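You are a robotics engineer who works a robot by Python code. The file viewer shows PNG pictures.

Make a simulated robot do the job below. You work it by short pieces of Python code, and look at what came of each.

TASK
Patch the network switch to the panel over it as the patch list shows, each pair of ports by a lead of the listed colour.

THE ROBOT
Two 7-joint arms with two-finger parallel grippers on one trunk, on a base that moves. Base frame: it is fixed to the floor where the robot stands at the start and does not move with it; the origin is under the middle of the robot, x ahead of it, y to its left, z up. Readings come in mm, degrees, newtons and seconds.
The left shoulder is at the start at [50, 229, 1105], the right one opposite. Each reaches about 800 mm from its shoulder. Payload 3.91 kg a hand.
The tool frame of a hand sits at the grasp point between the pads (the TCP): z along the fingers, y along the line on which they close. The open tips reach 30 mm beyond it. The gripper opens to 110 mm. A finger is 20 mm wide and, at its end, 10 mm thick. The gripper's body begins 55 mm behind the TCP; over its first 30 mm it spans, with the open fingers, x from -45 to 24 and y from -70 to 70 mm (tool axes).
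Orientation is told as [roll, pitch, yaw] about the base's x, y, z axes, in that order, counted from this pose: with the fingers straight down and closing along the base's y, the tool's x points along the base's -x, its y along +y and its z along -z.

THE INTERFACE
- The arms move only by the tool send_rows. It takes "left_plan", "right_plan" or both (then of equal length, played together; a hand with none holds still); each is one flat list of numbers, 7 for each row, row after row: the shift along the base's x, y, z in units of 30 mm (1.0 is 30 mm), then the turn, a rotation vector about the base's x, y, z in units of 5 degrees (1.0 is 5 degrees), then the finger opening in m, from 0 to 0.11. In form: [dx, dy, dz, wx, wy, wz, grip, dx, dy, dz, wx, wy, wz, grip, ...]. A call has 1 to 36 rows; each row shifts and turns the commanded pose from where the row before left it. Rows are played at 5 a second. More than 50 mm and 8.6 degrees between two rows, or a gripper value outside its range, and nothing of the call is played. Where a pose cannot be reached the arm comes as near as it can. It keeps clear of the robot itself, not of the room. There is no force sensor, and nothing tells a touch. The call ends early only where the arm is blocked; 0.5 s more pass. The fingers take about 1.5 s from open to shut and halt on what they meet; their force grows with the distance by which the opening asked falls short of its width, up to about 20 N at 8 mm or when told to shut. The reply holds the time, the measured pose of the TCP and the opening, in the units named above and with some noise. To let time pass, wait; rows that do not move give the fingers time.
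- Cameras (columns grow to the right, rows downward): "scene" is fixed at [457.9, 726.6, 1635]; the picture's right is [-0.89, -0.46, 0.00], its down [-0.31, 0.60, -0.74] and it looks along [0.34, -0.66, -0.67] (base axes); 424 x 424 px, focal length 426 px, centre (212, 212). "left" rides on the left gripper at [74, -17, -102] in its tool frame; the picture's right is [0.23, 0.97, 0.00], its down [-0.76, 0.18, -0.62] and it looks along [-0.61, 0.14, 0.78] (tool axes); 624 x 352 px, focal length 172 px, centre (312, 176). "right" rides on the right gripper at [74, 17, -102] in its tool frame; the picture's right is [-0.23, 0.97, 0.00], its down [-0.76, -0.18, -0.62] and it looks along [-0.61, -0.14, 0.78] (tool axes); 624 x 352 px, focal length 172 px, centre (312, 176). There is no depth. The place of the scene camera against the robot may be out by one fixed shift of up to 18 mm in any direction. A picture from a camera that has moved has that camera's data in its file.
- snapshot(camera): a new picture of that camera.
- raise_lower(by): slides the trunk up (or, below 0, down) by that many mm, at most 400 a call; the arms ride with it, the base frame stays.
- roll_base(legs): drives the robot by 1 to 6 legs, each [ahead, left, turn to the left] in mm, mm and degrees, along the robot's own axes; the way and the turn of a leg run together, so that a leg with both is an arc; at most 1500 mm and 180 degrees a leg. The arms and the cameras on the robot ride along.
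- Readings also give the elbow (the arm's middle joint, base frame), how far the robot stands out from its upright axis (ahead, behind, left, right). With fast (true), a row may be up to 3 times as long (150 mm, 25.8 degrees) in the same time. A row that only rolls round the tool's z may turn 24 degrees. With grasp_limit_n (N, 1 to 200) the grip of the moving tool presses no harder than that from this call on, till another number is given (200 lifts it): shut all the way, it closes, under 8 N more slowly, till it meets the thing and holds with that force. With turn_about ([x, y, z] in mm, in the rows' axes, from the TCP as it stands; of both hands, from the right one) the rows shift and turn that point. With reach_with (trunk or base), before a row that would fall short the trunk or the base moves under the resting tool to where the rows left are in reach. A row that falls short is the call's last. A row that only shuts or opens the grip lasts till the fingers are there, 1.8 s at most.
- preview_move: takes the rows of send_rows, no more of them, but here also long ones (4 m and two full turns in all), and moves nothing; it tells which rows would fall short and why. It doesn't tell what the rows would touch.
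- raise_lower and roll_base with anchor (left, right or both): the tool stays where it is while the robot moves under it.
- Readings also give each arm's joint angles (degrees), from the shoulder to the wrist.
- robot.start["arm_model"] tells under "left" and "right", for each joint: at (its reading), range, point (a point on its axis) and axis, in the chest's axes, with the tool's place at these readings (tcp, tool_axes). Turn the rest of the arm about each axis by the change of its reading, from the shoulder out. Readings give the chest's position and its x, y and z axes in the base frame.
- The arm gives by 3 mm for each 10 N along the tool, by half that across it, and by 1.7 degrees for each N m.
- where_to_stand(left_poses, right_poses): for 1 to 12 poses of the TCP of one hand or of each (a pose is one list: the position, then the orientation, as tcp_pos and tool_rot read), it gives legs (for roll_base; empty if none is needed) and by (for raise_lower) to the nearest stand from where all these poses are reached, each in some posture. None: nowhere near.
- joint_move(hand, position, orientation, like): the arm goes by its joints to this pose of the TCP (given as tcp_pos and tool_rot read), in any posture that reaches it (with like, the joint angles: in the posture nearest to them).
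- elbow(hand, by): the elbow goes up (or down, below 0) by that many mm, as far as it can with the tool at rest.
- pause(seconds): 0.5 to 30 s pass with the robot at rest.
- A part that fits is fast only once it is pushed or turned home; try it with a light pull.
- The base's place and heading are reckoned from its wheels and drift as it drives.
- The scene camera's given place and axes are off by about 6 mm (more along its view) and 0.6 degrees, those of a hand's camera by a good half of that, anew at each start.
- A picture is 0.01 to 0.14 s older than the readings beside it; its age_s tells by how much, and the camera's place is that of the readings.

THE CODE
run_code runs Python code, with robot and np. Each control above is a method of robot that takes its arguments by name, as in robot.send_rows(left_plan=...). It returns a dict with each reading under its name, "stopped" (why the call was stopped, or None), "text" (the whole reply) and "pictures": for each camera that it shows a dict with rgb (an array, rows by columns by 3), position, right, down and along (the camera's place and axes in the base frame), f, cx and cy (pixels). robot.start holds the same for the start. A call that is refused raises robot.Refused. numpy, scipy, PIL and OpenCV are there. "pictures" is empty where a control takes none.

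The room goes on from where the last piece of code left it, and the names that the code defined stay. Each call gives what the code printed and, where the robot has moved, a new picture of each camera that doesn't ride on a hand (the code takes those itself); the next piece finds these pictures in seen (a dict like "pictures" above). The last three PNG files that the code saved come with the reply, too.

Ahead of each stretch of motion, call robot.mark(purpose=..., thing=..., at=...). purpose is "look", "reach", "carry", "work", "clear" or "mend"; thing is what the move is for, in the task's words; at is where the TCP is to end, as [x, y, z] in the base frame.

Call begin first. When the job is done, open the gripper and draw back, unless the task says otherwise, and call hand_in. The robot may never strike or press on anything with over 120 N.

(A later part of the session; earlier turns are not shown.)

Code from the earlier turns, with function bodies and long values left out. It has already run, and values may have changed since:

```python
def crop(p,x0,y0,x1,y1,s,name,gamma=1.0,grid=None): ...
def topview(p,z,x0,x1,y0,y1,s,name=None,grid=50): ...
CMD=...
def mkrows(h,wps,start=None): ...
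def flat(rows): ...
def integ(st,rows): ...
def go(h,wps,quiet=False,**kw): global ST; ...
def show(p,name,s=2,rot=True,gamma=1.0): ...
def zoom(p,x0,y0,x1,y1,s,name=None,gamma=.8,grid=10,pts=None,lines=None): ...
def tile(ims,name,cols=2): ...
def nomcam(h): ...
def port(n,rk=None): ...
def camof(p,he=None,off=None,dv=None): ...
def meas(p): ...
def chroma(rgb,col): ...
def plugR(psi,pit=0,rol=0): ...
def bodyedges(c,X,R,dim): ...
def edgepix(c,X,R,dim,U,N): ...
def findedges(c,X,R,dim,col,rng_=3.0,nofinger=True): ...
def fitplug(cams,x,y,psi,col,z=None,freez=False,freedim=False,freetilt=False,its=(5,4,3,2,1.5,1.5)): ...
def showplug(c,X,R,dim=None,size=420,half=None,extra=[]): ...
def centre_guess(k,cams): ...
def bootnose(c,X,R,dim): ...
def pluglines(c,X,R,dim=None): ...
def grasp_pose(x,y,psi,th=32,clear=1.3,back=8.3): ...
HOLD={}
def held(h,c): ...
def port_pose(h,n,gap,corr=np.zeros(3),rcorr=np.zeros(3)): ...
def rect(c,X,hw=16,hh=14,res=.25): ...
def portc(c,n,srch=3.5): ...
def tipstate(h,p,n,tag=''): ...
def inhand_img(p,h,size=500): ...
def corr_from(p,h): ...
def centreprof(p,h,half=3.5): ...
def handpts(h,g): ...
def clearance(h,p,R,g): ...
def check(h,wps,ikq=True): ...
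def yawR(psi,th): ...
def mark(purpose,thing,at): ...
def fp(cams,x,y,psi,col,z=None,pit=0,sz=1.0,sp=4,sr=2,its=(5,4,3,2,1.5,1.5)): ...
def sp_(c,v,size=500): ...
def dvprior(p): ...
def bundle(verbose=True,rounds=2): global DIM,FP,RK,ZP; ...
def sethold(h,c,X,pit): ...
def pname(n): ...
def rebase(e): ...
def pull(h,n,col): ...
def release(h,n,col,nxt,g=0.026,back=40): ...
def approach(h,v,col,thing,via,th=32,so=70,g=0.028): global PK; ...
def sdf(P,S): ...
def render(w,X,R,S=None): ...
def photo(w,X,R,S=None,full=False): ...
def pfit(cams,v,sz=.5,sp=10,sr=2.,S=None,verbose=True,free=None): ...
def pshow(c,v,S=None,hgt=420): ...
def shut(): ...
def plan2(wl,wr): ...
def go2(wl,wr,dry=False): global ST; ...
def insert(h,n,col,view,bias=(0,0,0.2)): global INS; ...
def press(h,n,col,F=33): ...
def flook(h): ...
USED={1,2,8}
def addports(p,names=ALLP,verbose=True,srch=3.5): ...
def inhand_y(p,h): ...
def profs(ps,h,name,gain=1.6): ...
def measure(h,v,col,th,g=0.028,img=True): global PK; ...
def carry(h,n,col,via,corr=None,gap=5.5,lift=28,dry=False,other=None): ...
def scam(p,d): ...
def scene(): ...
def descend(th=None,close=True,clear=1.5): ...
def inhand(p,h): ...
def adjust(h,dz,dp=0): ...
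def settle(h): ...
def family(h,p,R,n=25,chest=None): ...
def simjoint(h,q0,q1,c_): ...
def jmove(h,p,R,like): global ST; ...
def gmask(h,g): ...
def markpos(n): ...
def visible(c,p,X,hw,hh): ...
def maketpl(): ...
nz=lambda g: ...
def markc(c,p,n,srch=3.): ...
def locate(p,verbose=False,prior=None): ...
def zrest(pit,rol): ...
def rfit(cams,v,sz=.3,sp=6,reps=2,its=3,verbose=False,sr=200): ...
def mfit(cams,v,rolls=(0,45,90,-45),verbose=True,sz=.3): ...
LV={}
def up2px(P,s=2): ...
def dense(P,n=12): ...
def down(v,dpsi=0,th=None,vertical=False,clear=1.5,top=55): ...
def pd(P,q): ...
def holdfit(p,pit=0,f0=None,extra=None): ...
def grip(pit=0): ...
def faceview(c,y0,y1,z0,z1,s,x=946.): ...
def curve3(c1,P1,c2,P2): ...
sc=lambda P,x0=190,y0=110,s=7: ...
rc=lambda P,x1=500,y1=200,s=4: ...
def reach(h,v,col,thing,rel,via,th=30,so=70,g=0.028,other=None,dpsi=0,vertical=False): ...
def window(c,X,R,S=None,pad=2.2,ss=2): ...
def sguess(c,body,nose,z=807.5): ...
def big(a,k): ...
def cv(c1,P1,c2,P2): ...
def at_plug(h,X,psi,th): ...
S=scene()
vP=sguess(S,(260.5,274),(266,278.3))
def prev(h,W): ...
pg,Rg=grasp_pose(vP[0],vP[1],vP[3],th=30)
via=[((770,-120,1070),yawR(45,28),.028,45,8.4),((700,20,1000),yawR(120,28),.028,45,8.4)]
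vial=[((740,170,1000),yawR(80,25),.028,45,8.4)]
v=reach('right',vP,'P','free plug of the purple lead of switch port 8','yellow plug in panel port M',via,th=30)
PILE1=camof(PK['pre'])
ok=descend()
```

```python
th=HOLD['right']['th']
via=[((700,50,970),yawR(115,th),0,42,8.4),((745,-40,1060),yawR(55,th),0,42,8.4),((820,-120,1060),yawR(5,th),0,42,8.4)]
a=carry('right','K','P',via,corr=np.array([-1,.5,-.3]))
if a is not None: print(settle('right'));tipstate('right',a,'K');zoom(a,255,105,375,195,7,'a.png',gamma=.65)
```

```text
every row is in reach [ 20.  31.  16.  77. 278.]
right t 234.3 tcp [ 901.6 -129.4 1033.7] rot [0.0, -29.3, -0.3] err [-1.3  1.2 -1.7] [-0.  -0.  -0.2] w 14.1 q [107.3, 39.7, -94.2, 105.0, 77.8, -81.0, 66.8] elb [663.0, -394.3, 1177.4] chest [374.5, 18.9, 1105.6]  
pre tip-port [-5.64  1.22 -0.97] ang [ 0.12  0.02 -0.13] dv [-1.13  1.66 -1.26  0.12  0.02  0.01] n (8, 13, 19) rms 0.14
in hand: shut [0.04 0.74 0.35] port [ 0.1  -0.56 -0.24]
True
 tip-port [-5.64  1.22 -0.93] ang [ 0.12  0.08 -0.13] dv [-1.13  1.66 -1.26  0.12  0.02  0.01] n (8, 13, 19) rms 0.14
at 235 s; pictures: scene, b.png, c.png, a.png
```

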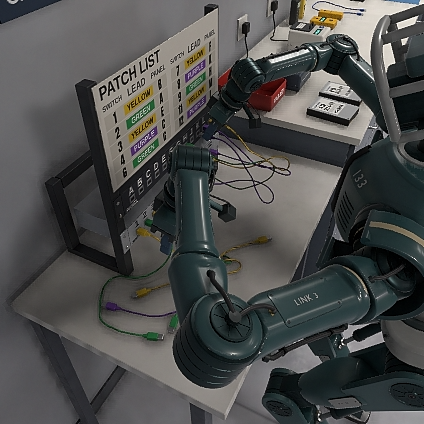

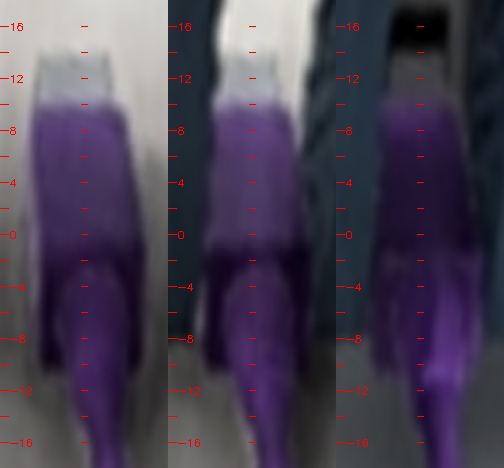

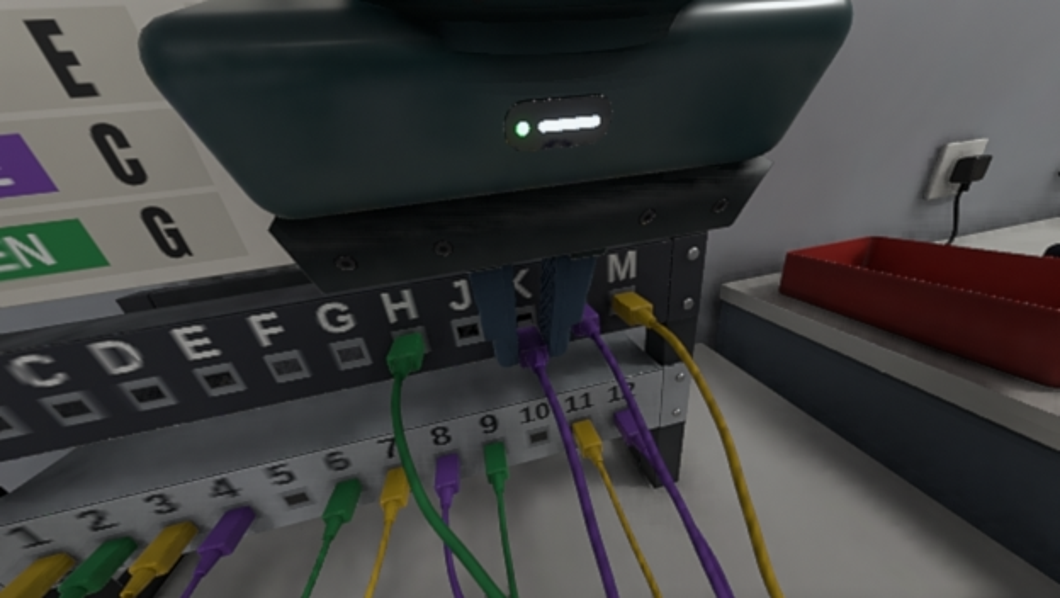

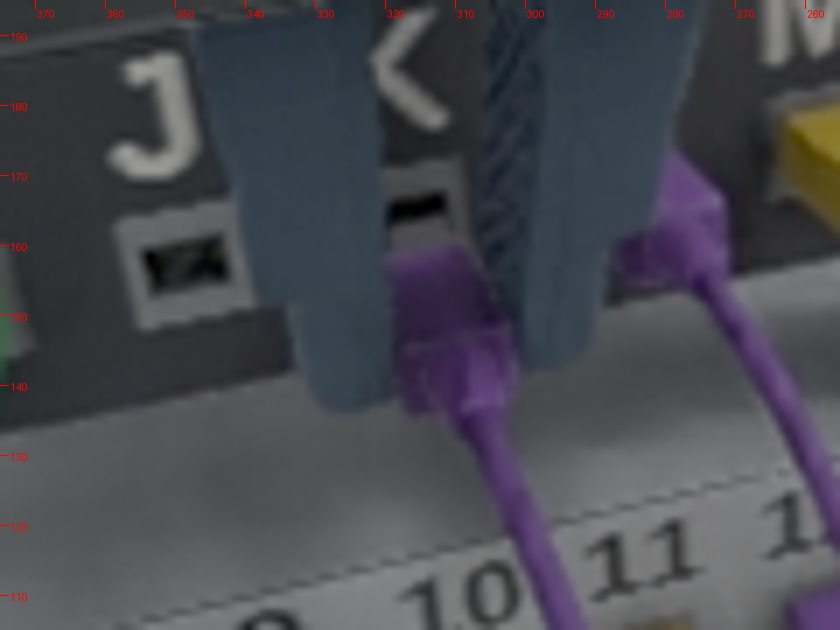

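```python
ok=insert('right','K','P',a,bias=(0,0,.15));print(ok)
profs(INS['views'],'right','b.png');zoom(INS['views'][-1],255,105,375,195,7,'a.png',gamma=.65)
```

```text
fed tip-port [ 4.72 -0.19  0.52] ang [ 0.13  0.15 -0.15] dv [-2.85  1.48 -0.28  0.13  0.15 -0.01] n (8, 13, 18) rms 0.16
home tip-port [11.85 -0.11  0.41] ang [ 0.12  0.53 -0.1 ] dv [-7.28  1.7   0.79  0.12  0.53  0.03] n (7, 14, 19) rms 0.18
force about 34 N
pull tip-port [11.91 -0.06  0.48] ang [ 0.17  0.01 -0.01] dv [ 0.48  1.64 -1.67  0.17  0.01  0.12] n (7, 13, 18) rms 0.17
HOLDS -0.06 t 238.2 w 14.0
True
at 238 s; pictures: scene, b.png, a.png
```

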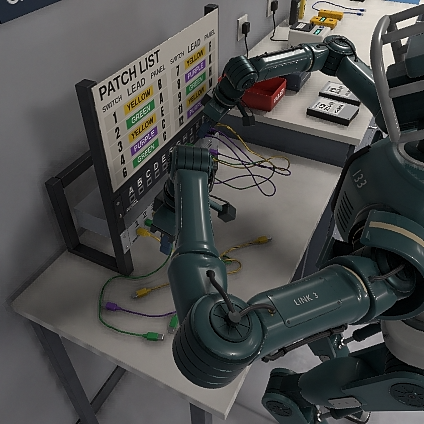

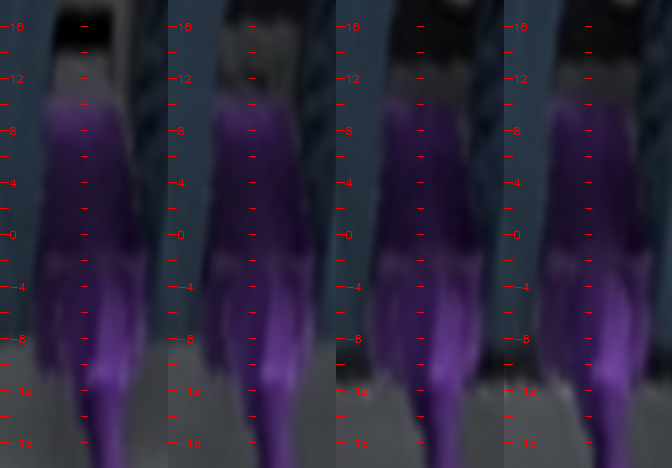

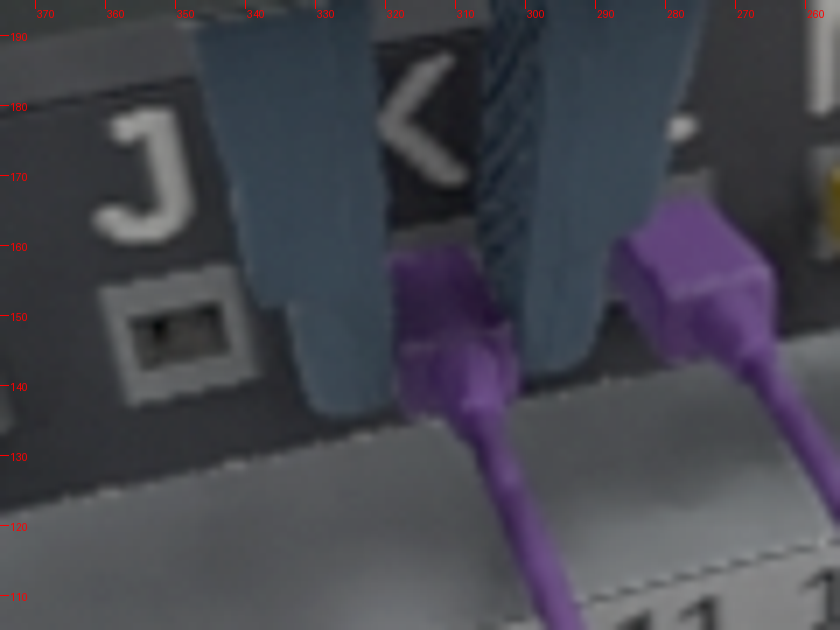

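```python
USED.add('K')
S=scene();crop(S,235,220,295,290,10,'a.png',gamma=.8,grid=5)
vY=sguess(S,(262.7,239.7),(269,237.5))
w=fp([PILE1],vY[0],vY[1],vY[3],'Y',sz=.3);print(w)
for th,dp in [(28,0),(25,0),(25,-15),(25,-25)]:
    pg,Rg=grasp_pose(vY[0],vY[1],vY[3]+dp,th=th)
    print('--',th,dp)
    via=[((780,-70,1070),yawR(70,25),.028,45,8.4),((730,0,1000),yawR(165,25),.028,45,8.4)]
    prev('right',release('right',0,'Y',[])+via+[(pg-Rg[:,2]*70,Rg,.028,42,8.4),(pg,Rg,.028)])
    via=[((780,-70,1070),yawR(-60,25),.028,45,8.4)]
    prev('right',release('right',0,'Y',[])+via+[(pg-Rg[:,2]*70,Rg,.028,42,8.4),(pg,Rg,.028)])
```

```text
[ 698.8  -23.1  807.5 -128.5    2.     0. ]
plug [ 702.1  -23.2  808.8 -132.8    0.5    2.9] n 72 rms 0.15
[ 702.13096671  -23.24308222  808.81636768 -132.79558373    0.54530366    2.94980368]
-- 28 0
35 every row is in reach [  4.  15.   2.  68. 277.]
23 right hand would fall short: row 20, 21, 22, 23 (row 20: the arm would meet the robot's body; short by 14.0 mm and 5.0 degrees; another posture of the arm reaches the last pose; with reach_with the robot looks for a place from which the rows are in reach) [  4.  15.   2.  68. 277.]
-- 25 0
35 every row is in reach [  4.  15.   2.  73. 277.]
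23 right hand would fall short: row 20, 21, 22, 23 (row 20: the arm would meet the robot's body; short by 8.0 mm and 3.0 degrees; another posture of the arm reaches the last pose; with reach_with the robot looks for a place from which the rows are in reach) [  4.  15.   2.  73. 277.]
-- 25 -15
34 every row is in reach [  4.  15.   2.  73. 277.]
24 right hand would fall short: row 20, 21, 22, 23, 24 (row 20: joint 3, 7 at its end (1 is at the shoulder); short by 7.0 mm and 3.0 degrees; another posture of the arm reaches the last pose; with reach_with the robot looks for a place from which the rows are in reach) [  4.  15.   2.  73. 277.]
-- 25 -25
32 every row is in reach [  4.  15.   2.  73. 277.]
26 right hand would fall short: row 21, 22, 23, 24, 25, 26 (row 21: joint 3, 7 at its end (1 is at the shoulder); short by 12.0 mm and 6.0 degrees; another posture of the arm reaches the last pose; with reach_with the robot looks for a place from which the rows are in reach) [  4.  15.   2.  73. 277.]
at 238 s; pictures: scene, a.png
```

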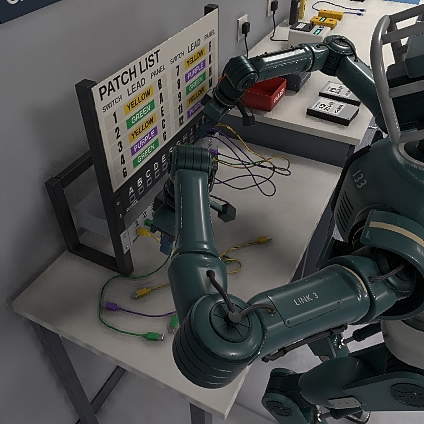

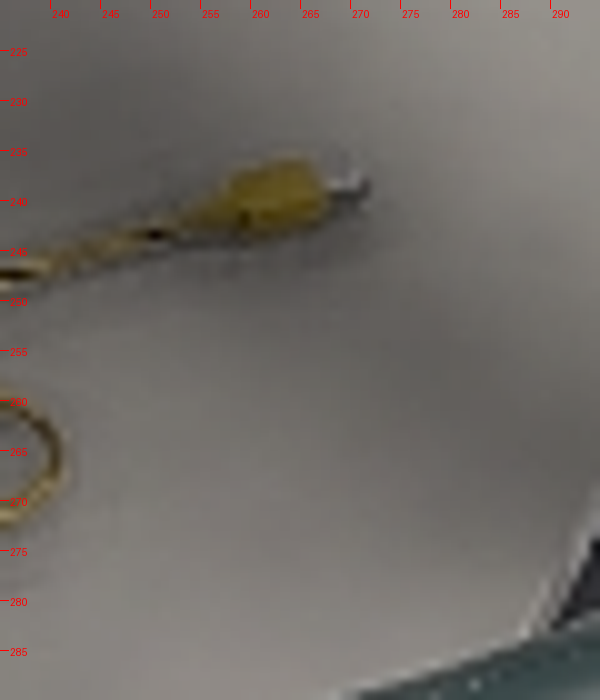

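```python
vY=sguess(S,(262.6,239.4),(269.5,239.0))
via=[((790,-80,1072),yawR(60,25),.028,45,8.4),((735,0,1000),yawR(165,25),.028,45,8.4)]
v=reach('right',vY,'Y','free plug of the yellow lead of switch port 3','purple plug in panel port K',via,th=28)
print(v)
```

```text
[ 699.5  -24.   807.5 -148.9    2.     0. ]
every row is in reach [ 21.  32.   2.  68. 288.]
right t 245.8 tcp [739.6   2.3 894.8] rot [0.3, -27.9, -149.1] err [-0.6  1.8 -0.1] [-0.2 -0.2 -0. ] w 27.9 q [90.5, 8.8, -98.3, 87.2, 111.1, -101.1, -132.2] elb [734.8, -236.8, 1107.2] chest [375.8, 18.0, 1105.4]  
plug [ 699.8  -24.6  806.7 -134.8    2.    -0.3] n 33 rms 0.09
[ 700.1  -24.4  806.9 -133.5    0.7   -4.7] | roll,score: [(-5, 0.95), (-15, 1.03), (82, 1.16), (45, 1.25)]
[ 700.09038682  -24.41550269  806.88448033 -133.47221146    0.72280297   -4.69072151]
at 246 s; pictures: scene, b.png, a.png
```

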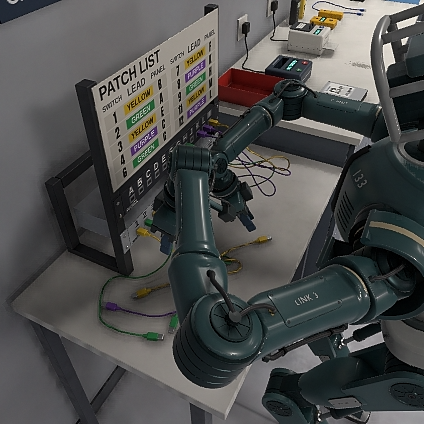

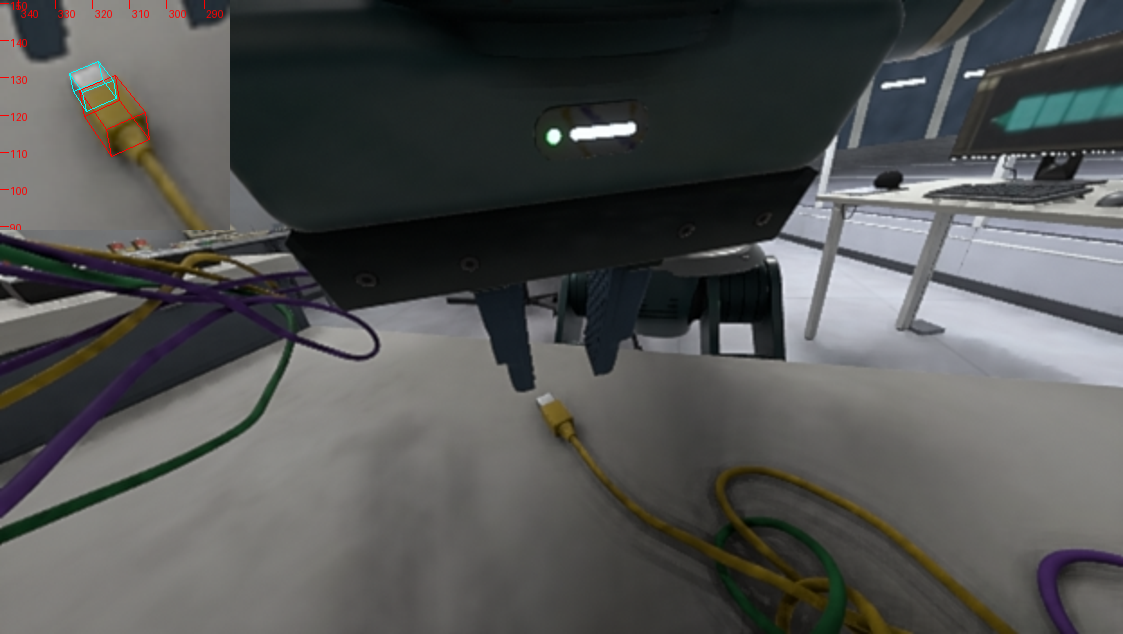

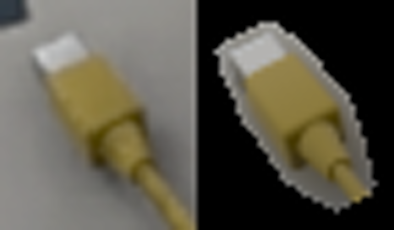

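```python
PILE2=camof(PK['pre'])
pg,Rg=grasp_pose(v[0],v[1],v[3],th=28);prev('right',[(pg,Rg,.028,25)])
ok=descend();print(ok,HOLD['right'])
topview(PILE1,806,660,900,-40,340,3,'b.png')
l=flook('left');topview(camof(l),806,700,960,-20,380,3,'c.png')
```

```text
3 every row is in reach [ 79.  79.   2.  68. 383.]
pfit [ 699.69  -24.65  806.44 -133.22    0.46   -2.98] rms 0.99
right t 247.2 tcp [709.3 -12.6 833.3] rot [0.3, -27.9, -133.4] err [-1.2  2.4  0.3] [-0.1 -0.3 -0. ] w 27.9 q [86.4, 8.3, -104.3, 94.1, 102.7, -97.4, -141.0] elb [732.7, -233.9, 1076.5] chest [375.2, 18.9, 1101.9]  
plug [ 700.3  -25.2  806.6 -132.9    1.5    1.3] n 42 rms 0.18
pfit [ 700.33  -25.42  806.33 -132.65   -0.01   -0.01] rms 1.1
hold [-1.45  1.81 31.29] th 27.9
yaw off 0.6 ok True
width 14.1
True {'X': array([-1.4466715 , -0.3       , 31.28512034]), 'th': np.float64(27.938720788048773), 'y': np.float64(1.8054666844045697)}
at 248 s; pictures: scene, a.png, b.png, c.png
```

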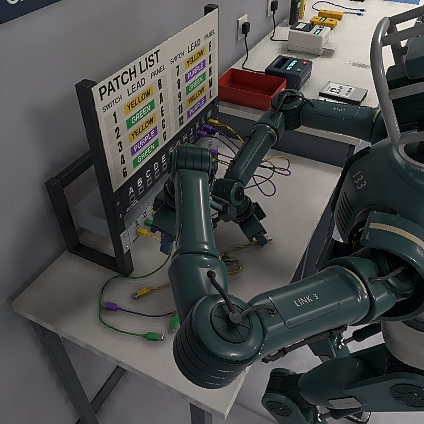

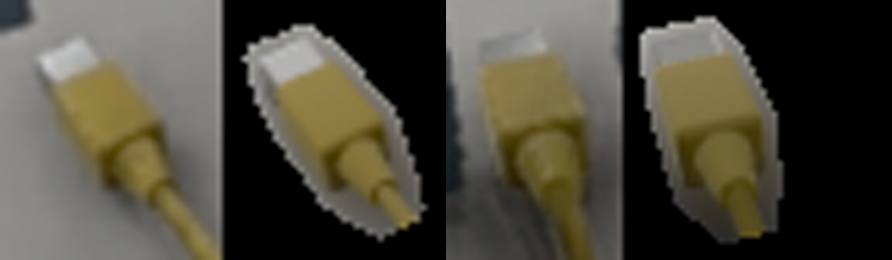

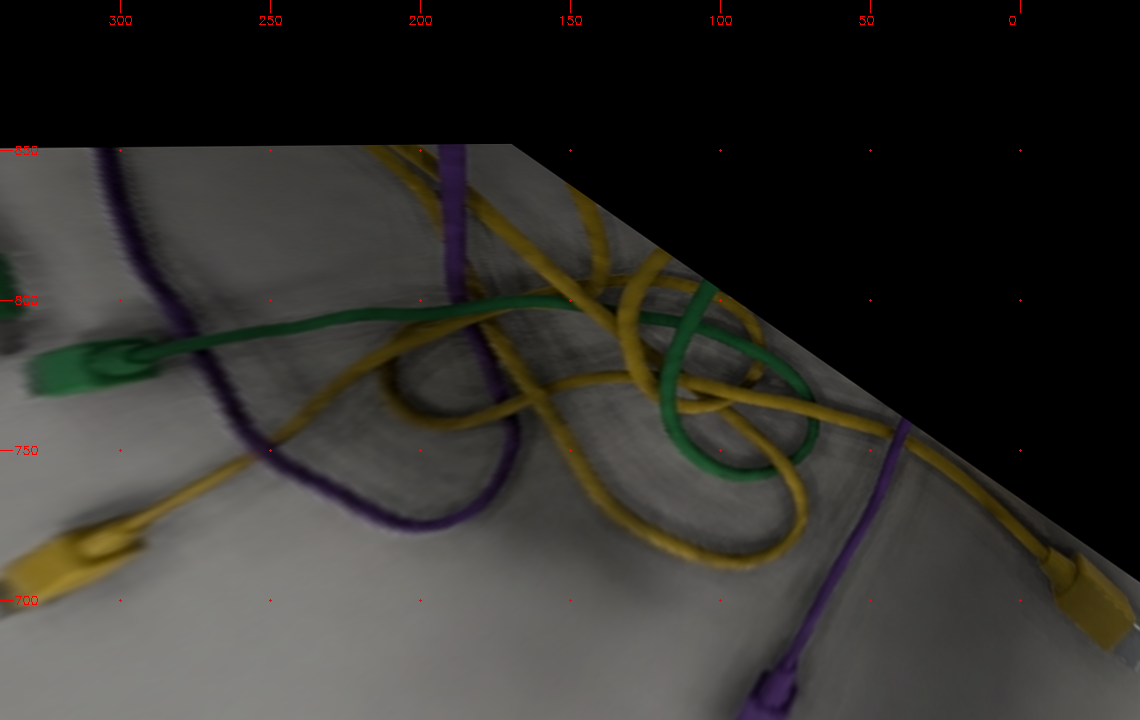

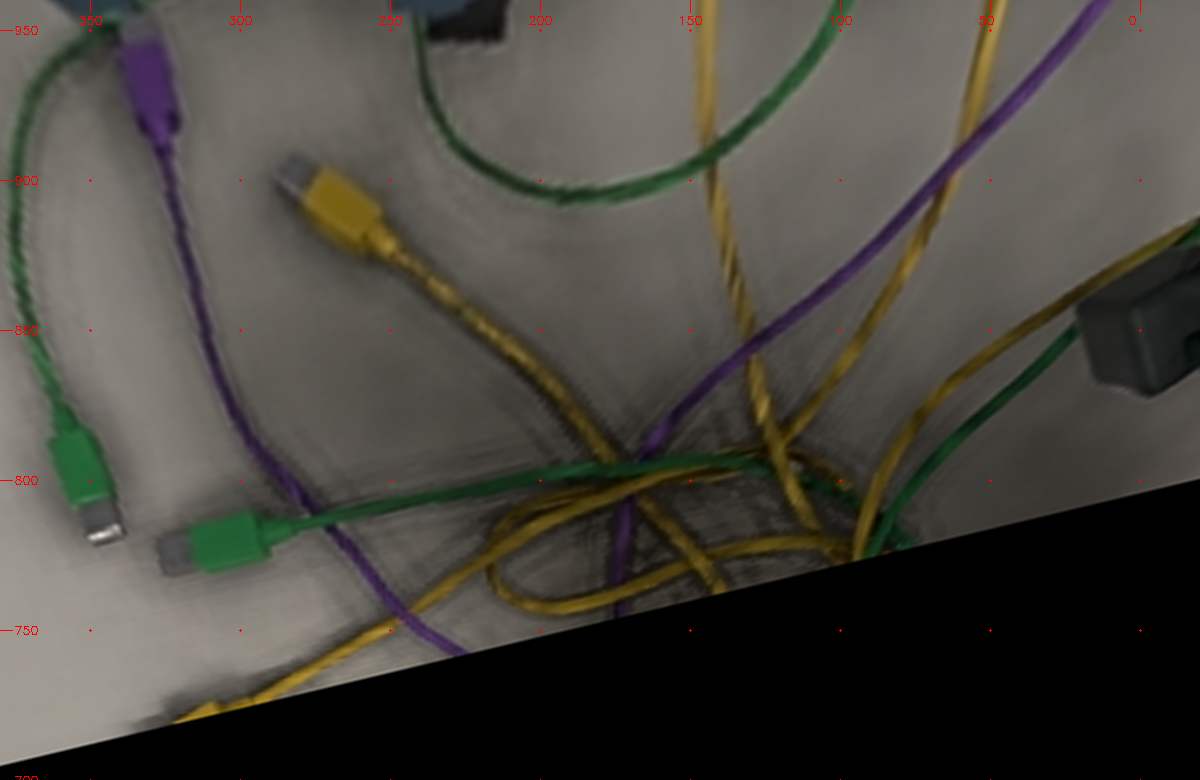

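```python
th=HOLD['right']['th']
via=[((735,15,965),yawR(180,th),0,42,8.4),((765,30,1030),yawR(100,th),0,42,8.4),((830,39,1050),yawR(10,th),0,42,8.4)]
a=carry('right','E','Y',via,corr=np.array([-1,1.6,-1.2]))
if a is not None: print(settle('right'));tipstate('right',a,'E');zoom(a,255,105,375,195,7,'a.png',gamma=.65)
```

```text
every row is in reach [ 21.  30.  16.  82. 360.]
right t 255.5 tcp [ 900.1   39.1 1036.2] rot [0.1, -27.9, 0.0] err [-1.6  0.9 -0.9] [0.1 0.  0.2] w 14.1 q [128.0, 4.3, -120.1, 86.8, 103.3, -61.8, 76.5] elb [679.5, -214.5, 1292.2] chest [374.0, 19.2, 1106.2]  
pre tip-port [-6.02 -0.55  1.44] ang [ 0.05  0.04 -0.03] dv [-1.5   0.95  0.27  0.05  0.04  0.11] n (8, 11, 19) rms 0.09
in hand: shut [0.47 0.18 0.27] port [ 0.34 -1.7   0.09]
True
 tip-port [-6.02 -0.55  2.06] ang [ 0.05 -0.49 -0.03] dv [-1.5   0.95  0.27  0.05  0.04  0.11] n (8, 11, 19) rms 0.09
at 255 s; pictures: scene, b.png, c.png, a.png
```

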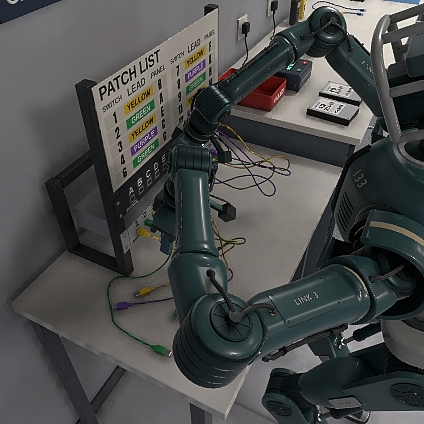

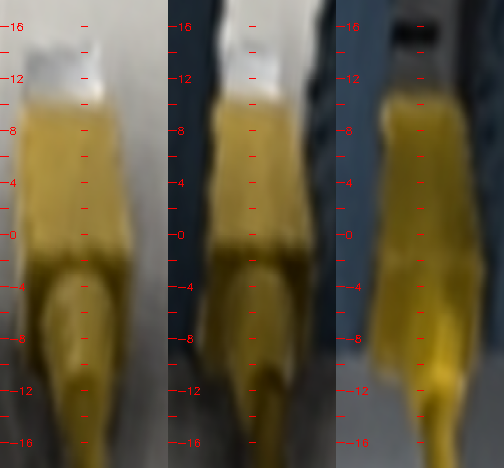

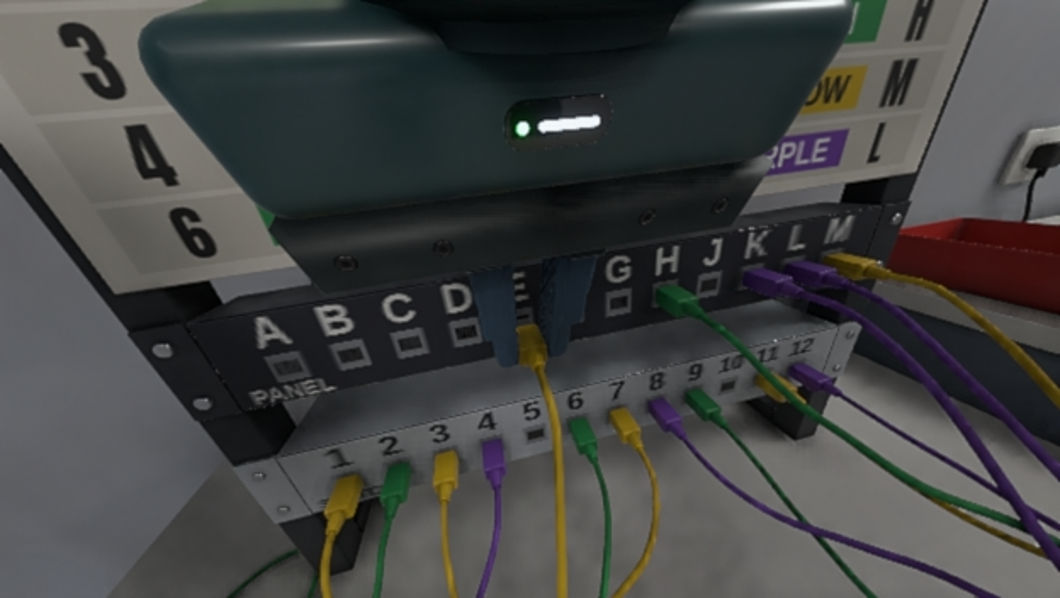

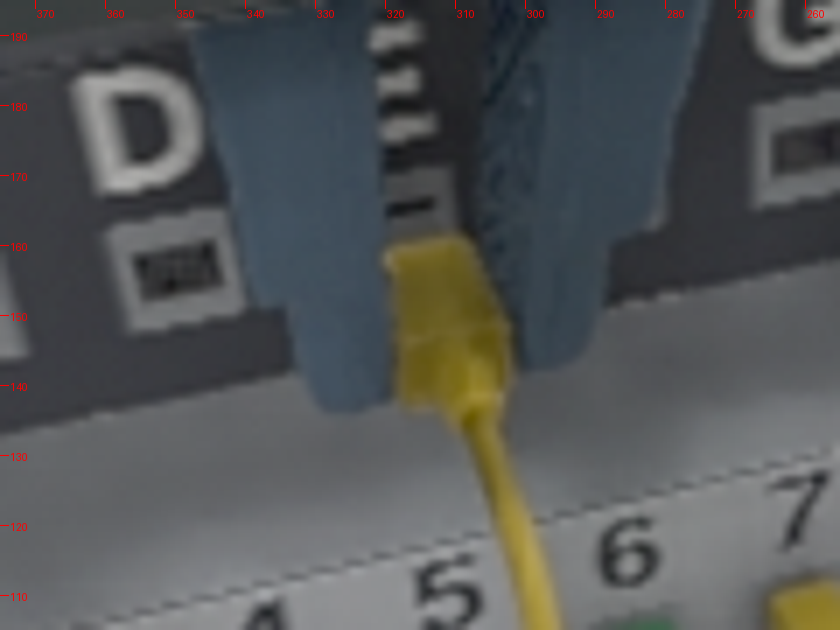

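```python
ok=insert('right','E','Y',a,bias=(0,0,.25));print(ok)
profs(INS['views'],'right','b.png')
l=flook('left');topview(camof(l),806,700,980,-20,420,2.7,'c.png');show(l,'a.png',2)
```

```text
fed tip-port [ 5.09 -0.42  0.57] ang [-0.22  0.1  -0.21] dv [-2.89  0.75  1.14 -0.22  0.1  -0.07] n (8, 11, 19) rms 0.1
home tip-port [11.49 -0.21  0.55] ang [-0.26  0.57 -0.05] dv [-7.86  1.21  2.33 -0.26  0.57  0.09] n (8, 11, 18) rms 0.1
force about 36 N
pull tip-port [11.59 -0.22  0.57] ang [ 0.02 -0.03 -0.03] dv [ 0.09  1.04 -0.13  0.02 -0.03  0.11] n (8, 11, 19) rms 0.12
HOLDS -0.1 t 260.2 w 14.0
True
at 261 s; pictures: scene, b.png, c.png, a.png
```

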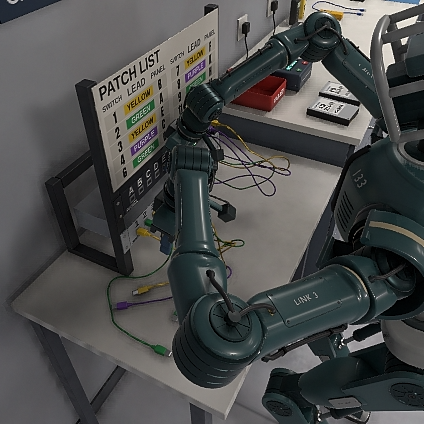

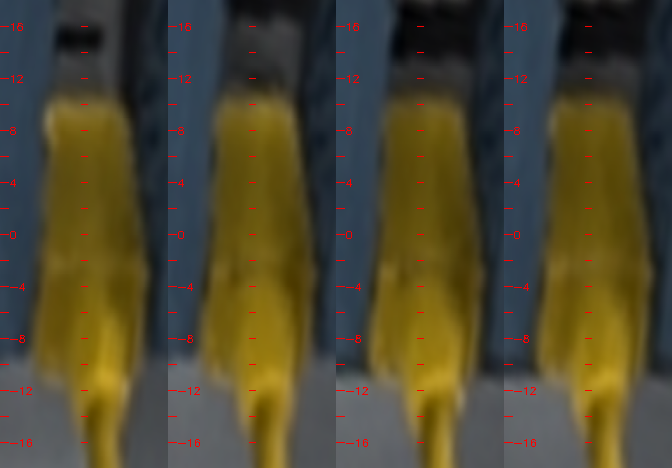

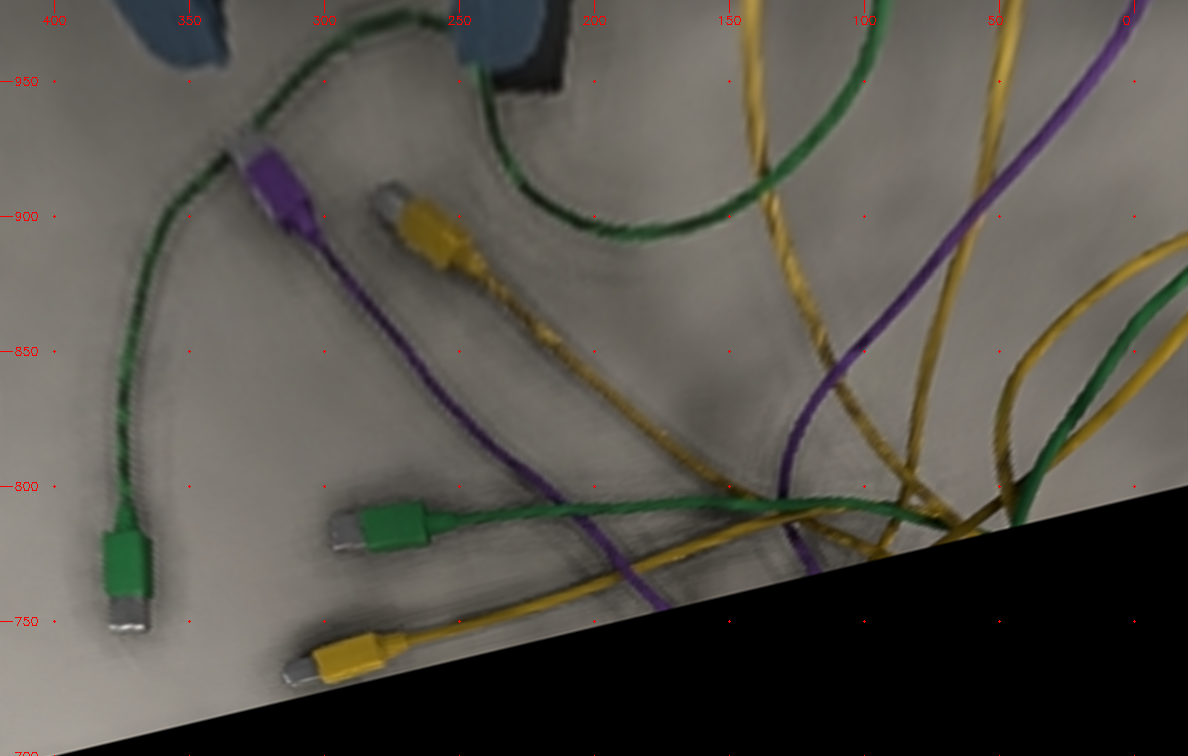

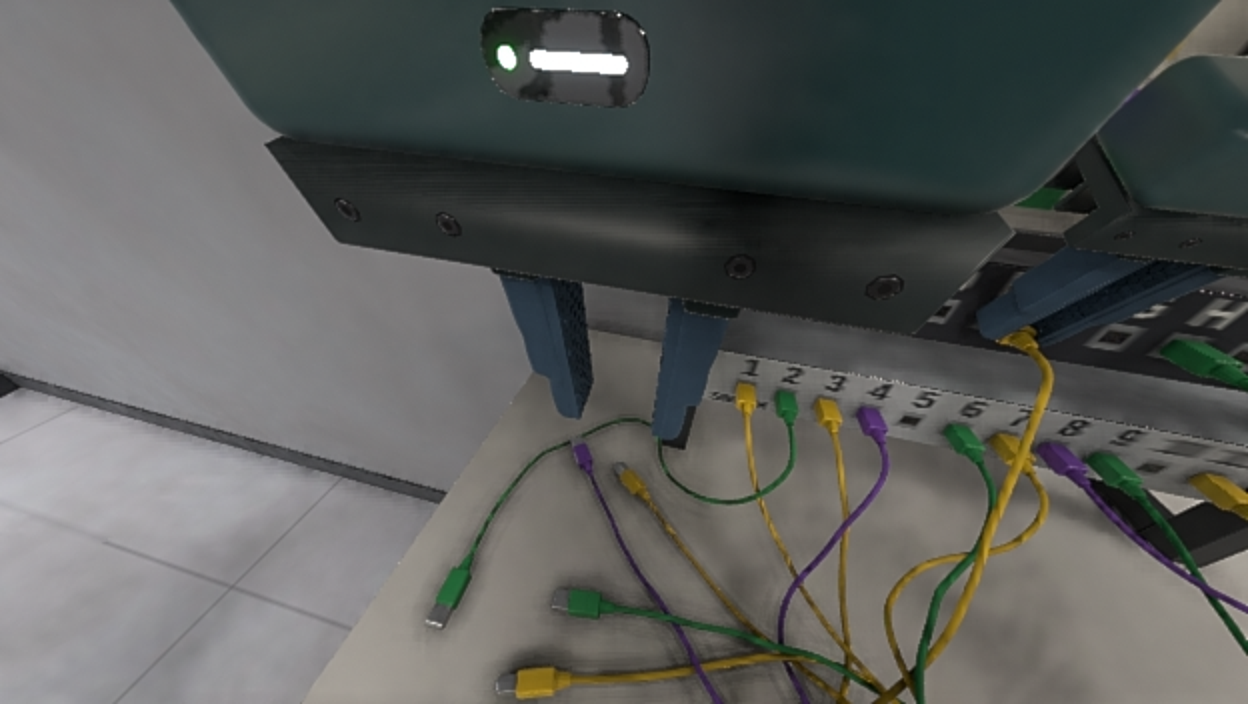

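```python
USED.add('E')
cl=camof(l)
for k,col,g in [('G2a','G',(785,274,94)),('Y2a','Y',(737,290,104)),('G1b','G',(771,373,180)),('P1a','P',(910,318,37)),('Y1a','Y',(894,260,48))]:
    w=fp([cl],*g,col,sz=.2);w=mfit([cl],w,rolls=(0,40,90,-40),sz=.2);LV[k]=w
tile([pshow(cl,LV[k],hgt=170) for k in ['G2a','Y2a','G1b']],'a.png');tile([pshow(cl,LV[k],hgt=170) for k in ['P1a','Y1a']],'b.png')
park=[((800,-120,1090),yawR(0,25),.026,45),((760,-290,1090),yawR(0,22),.026,45)]
prev('right',release('right',0,'Y',[])+park)
```

```text
plug [784.8 273.8 806.4  98.1   0.3  -0.7] n 30 rms 0.13
[786.9 273.2 806.1  99.7  -0.9  -5.9] | roll,score: [(-6, 0.62), (-51, 0.69), (79, 0.69), (35, 0.7)]
plug [736.4 290.8 806.3 108.6   0.2  -6.9] n 29 rms 0.15
[736.1 290.3 807.9 106.9   1.   89.2] | roll,score: [(89, 1.03), (-4, 1.21), (-14, 1.22), (52, 1.47)]
plug [770.6 373.2 806.3 182.9   0.  -12.6] n 28 rms 0.13
[771.1 372.2 808.7 179.9   9.2  -6.8] | roll,score: [(-7, 0.7), (42, 0.71), (-29, 0.72), (97, 0.74)]
plug [909.4 316.4 806.3  37.   -0.   -1.9] n 19 rms 0.15
[911.5 315.1 807.6  47.    0.2 -15. ] | roll,score: [(-15, 0.83), (36, 0.84), (-40, 0.86), (99, 0.9)]
plug [893.  259.3 806.3  50.2   0.   -3.8] n 23 rms 0.34
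[891.1 259.2 809.1  50.9   1.3  46.9] | roll,score: [(47, 1.06), (-10, 1.06), (79, 1.08), (-23, 1.09)]
13 every row is in reach [  5.  13. 205. 272. 173.]
at 261 s; pictures: scene, a.png, b.png
```

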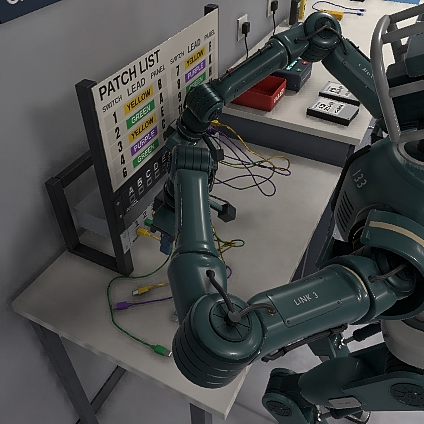

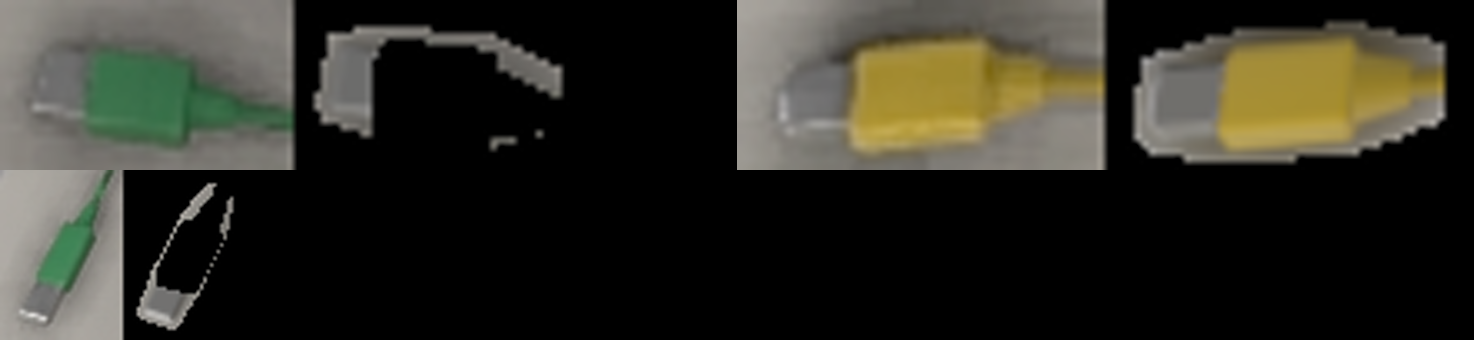

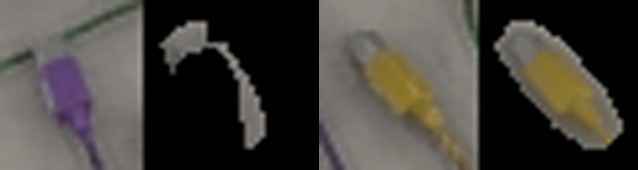

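```python
PK['col']='G'
w=fp([cl],785,274,96,'G',sz=.2);w=mfit([cl],w,rolls=(0,40,90,-40),sz=.2);LV['G2a']=w
W0=release('right',0,'Y',[])
mark('clear','yellow plug in panel port E',park[-1][0]);go('right',W0,quiet=True)
via=[((790,245,1010),yawR(50,22),.028,45,8.4)]
v=reach('left',w,'G','free plug of the green lead of switch port 6',None,via,th=30,other=park)
print(v)
```

```text
plug [784.8 273.8 806.5  98.    1.1  -0.9] n 32 rms 0.12
[784.7 273.6 807.   96.5   1.8  -3.3] | roll,score: [(-3, 0.83), (-24, 0.88), (49, 0.9), (93, 0.9)]
every row is in reach [ 78.  78.   2.  63. 527.]
left t 265.8 tcp [790.5 224.8 892.6] rot [0.0, -29.8, 96.6] err [ 0.1  1.3 -0.9] [-0.2 -0.   0.1] w 27.8 q [106.5, 29.7, -119.3, 106.7, -87.3, 95.4, -11.0] elb [694.9, 388.8, 1175.9] chest [375.0, 20.5, 1103.9]  
right t 265.8 tcp [ 758.1 -291.5 1089.9] rot [0.2, -21.9, -0.3] err [-1.9 -1.5 -0.1] [ 0.2  0.1 -0.2] w 25.9 q [145.4, 74.3, -116.6, 125.0, 100.4, -89.7, 48.9] elb [490.5, -504.1, 1183.8] chest [375.0, 20.5, 1103.9]  
plug [784.7 274.  806.6  97.9   1.7  -0.1] n 37 rms 0.2
[785.  273.7 807.   96.4   3.4  -0.8] | roll,score: [(-1, 0.83), (3, 0.87), (87, 1.15), (-28, 1.24)]
[785.03340641 273.70206568 807.0327477   96.43160364   3.42901809  -0.78654295]
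at 266 s; pictures: scene, b.png, a.png
```

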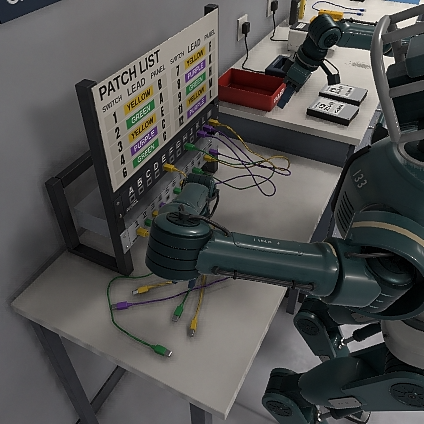

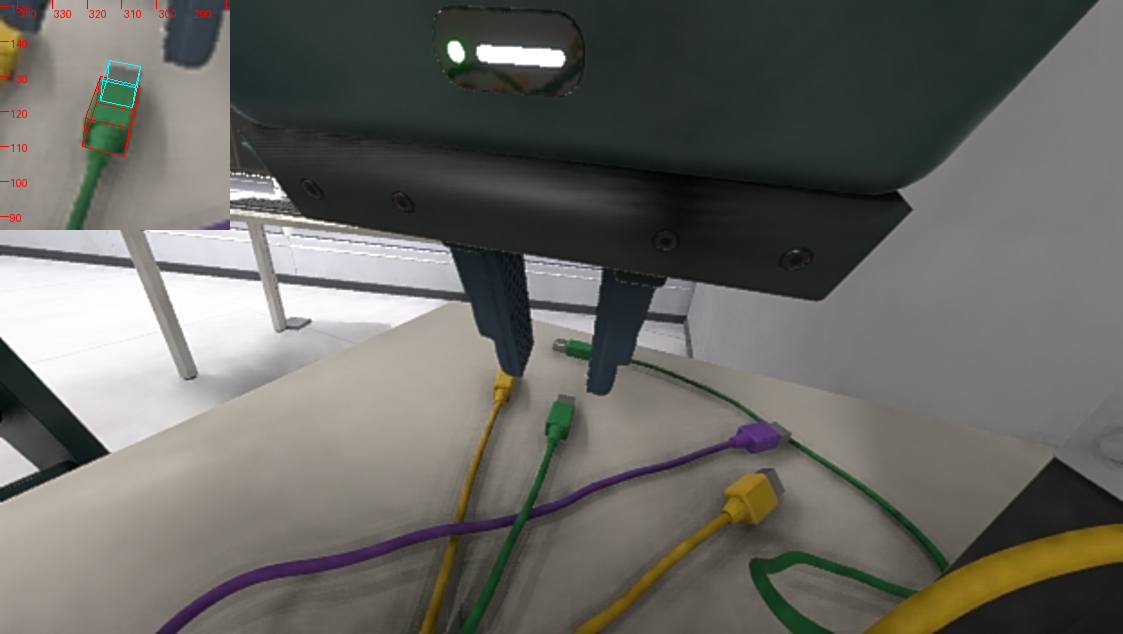

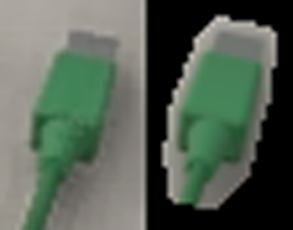

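```python
PILE3=camof(PK['pre']);pre3=PK['pre']
ok=descend();print(ok,HOLD['left'])
at3=PK['at']
tile([zoom(pre3,180,60,235,105,10,gamma=.7),zoom(at3,130,85,215,150,7,gamma=.7)],'b.png')
show(at3,'c.png',2)
```

```text
pfit [785.   273.78 806.96  96.47   3.46  -0.62] rms 0.87
left t 266.9 tcp [785.  259.8 831.4] rot [0.0, -29.8, 96.5] err [-1.5  2.5 -3.5] [-0.2 -0.   0. ] w 27.8 q [101.3, 33.1, -125.2, 106.8, -95.2, 88.9, -11.2] elb [692.0, 404.6, 1149.1] chest [374.6, 18.7, 1106.5]  
plug [784.5 273.5 806.4  96.6   0.6  -2.1] n 44 rms 0.29
pfit [784.92 273.03 806.74  96.49   2.24  -0.07] rms 1.34
hold [ 0.35 -0.81 29.82] th 32.1
yaw off -0.0 ok True
width 13.9
True {'X': array([ 0.34808207,  0.3       , 29.81818841]), 'th': np.float64(32.088412616752436), 'y': np.float64(-0.8062394586619547)}
at 268 s; pictures: scene, a.png, b.png, c.png
```

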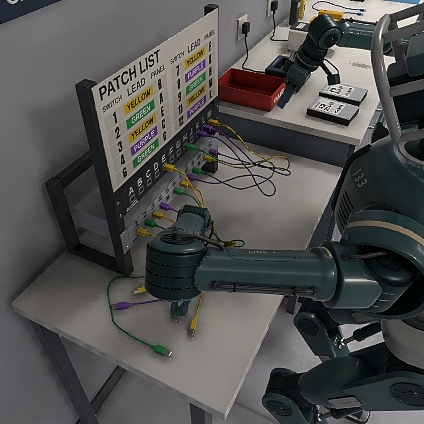

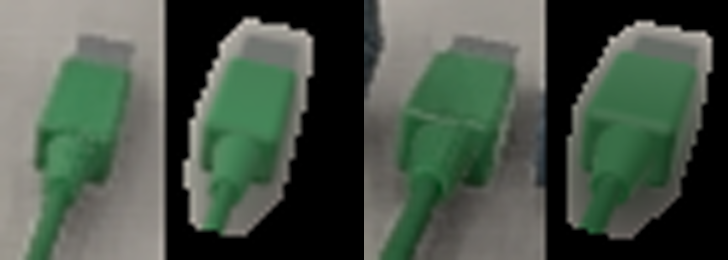

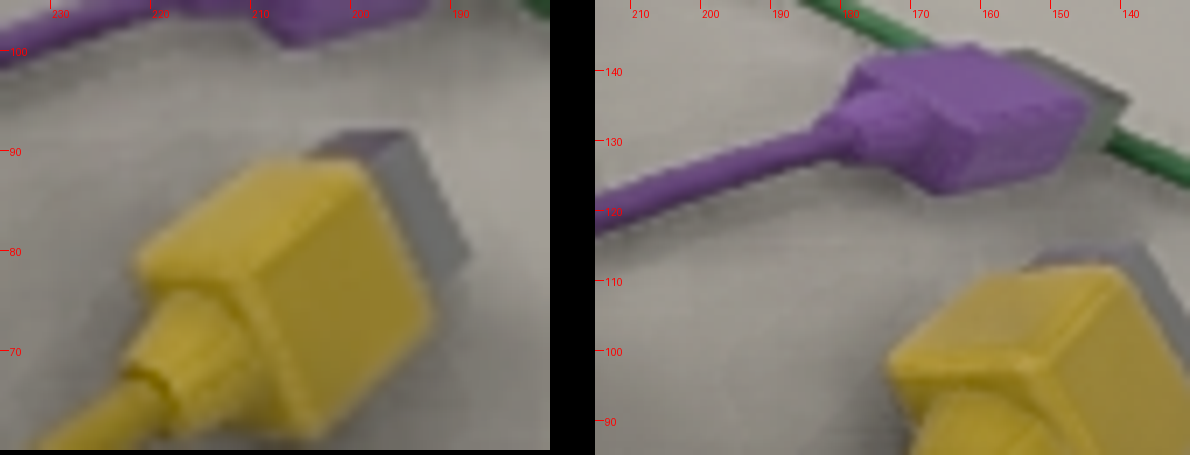

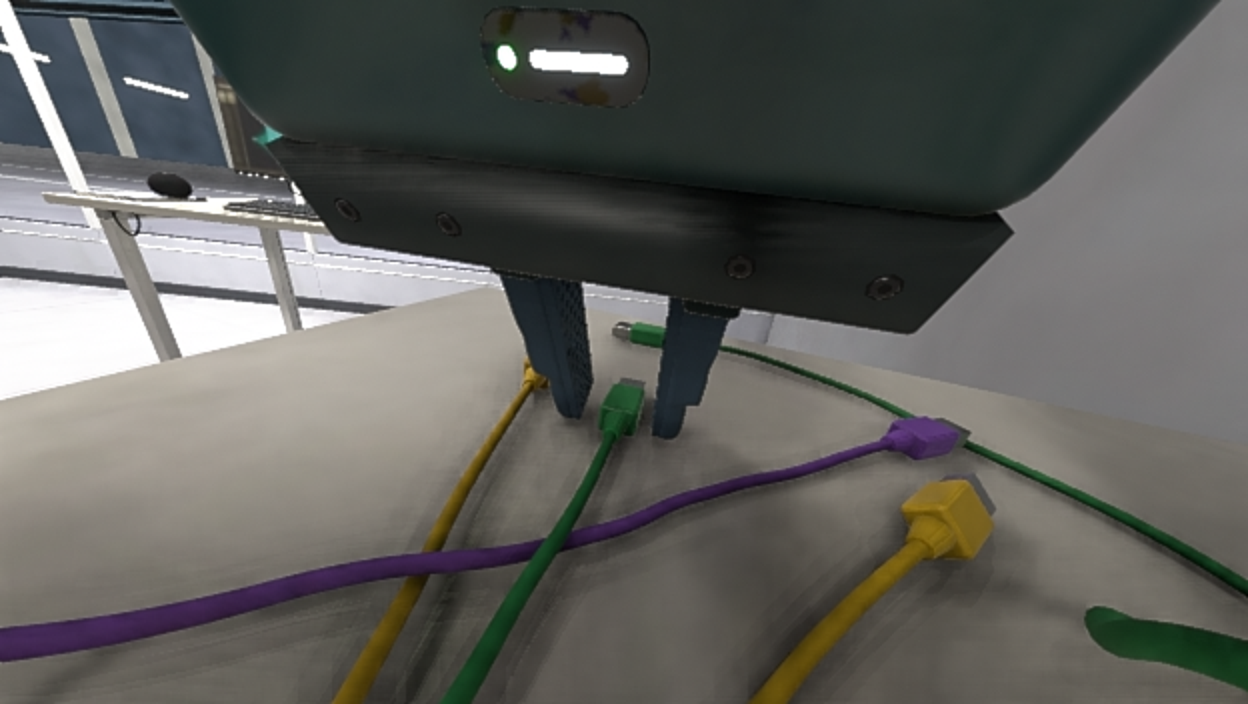

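```python
th=HOLD['left']['th']
via=[((785,205,965),yawR(70,th),0,42,8.4),((780,80,1055),yawR(25,th),0,42,8.4),((825,-22,1060),yawR(0,th),0,42,8.4)]
a=carry('left','G','G',via,corr=np.array([1.2,1,-2]))
if a is not None: print(settle('left'));tipstate('left',a,'G');zoom(a,255,105,375,195,7,'a.png',gamma=.65)
```

```text
every row is in reach [ 22.  37.  18.  79. 372.]
left t 272.6 tcp [ 900.2  -28.2 1033.9] rot [-0.1, -32.0, 0.0] err [ 0.5  1.5 -2.5] [-0.1  0.1  0.1] w 13.9 q [112.7, 5.6, -101.1, 86.0, -98.6, 77.5, -97.6] elb [711.3, 259.8, 1220.2] chest [375.3, 19.9, 1104.7]  
pre tip-port [-6.77  0.64 -1.01] ang [-0.04 -0.06  0.09] dv [-0.09  1.51 -3.05 -0.04 -0.06  0.22] n (7, 11, 18) rms 0.16
in hand: shut [ 0.5  -0.71 -0.33] port [ 0.46 -0.54 -0.08]
True
 tip-port [-6.77  0.64 -0.35] ang [-0.04 -0.5   0.09] dv [-0.09  1.51 -3.05 -0.04 -0.06  0.22] n (7, 11, 18) rms 0.16
at 273 s; pictures: scene, b.png, c.png, a.png
```

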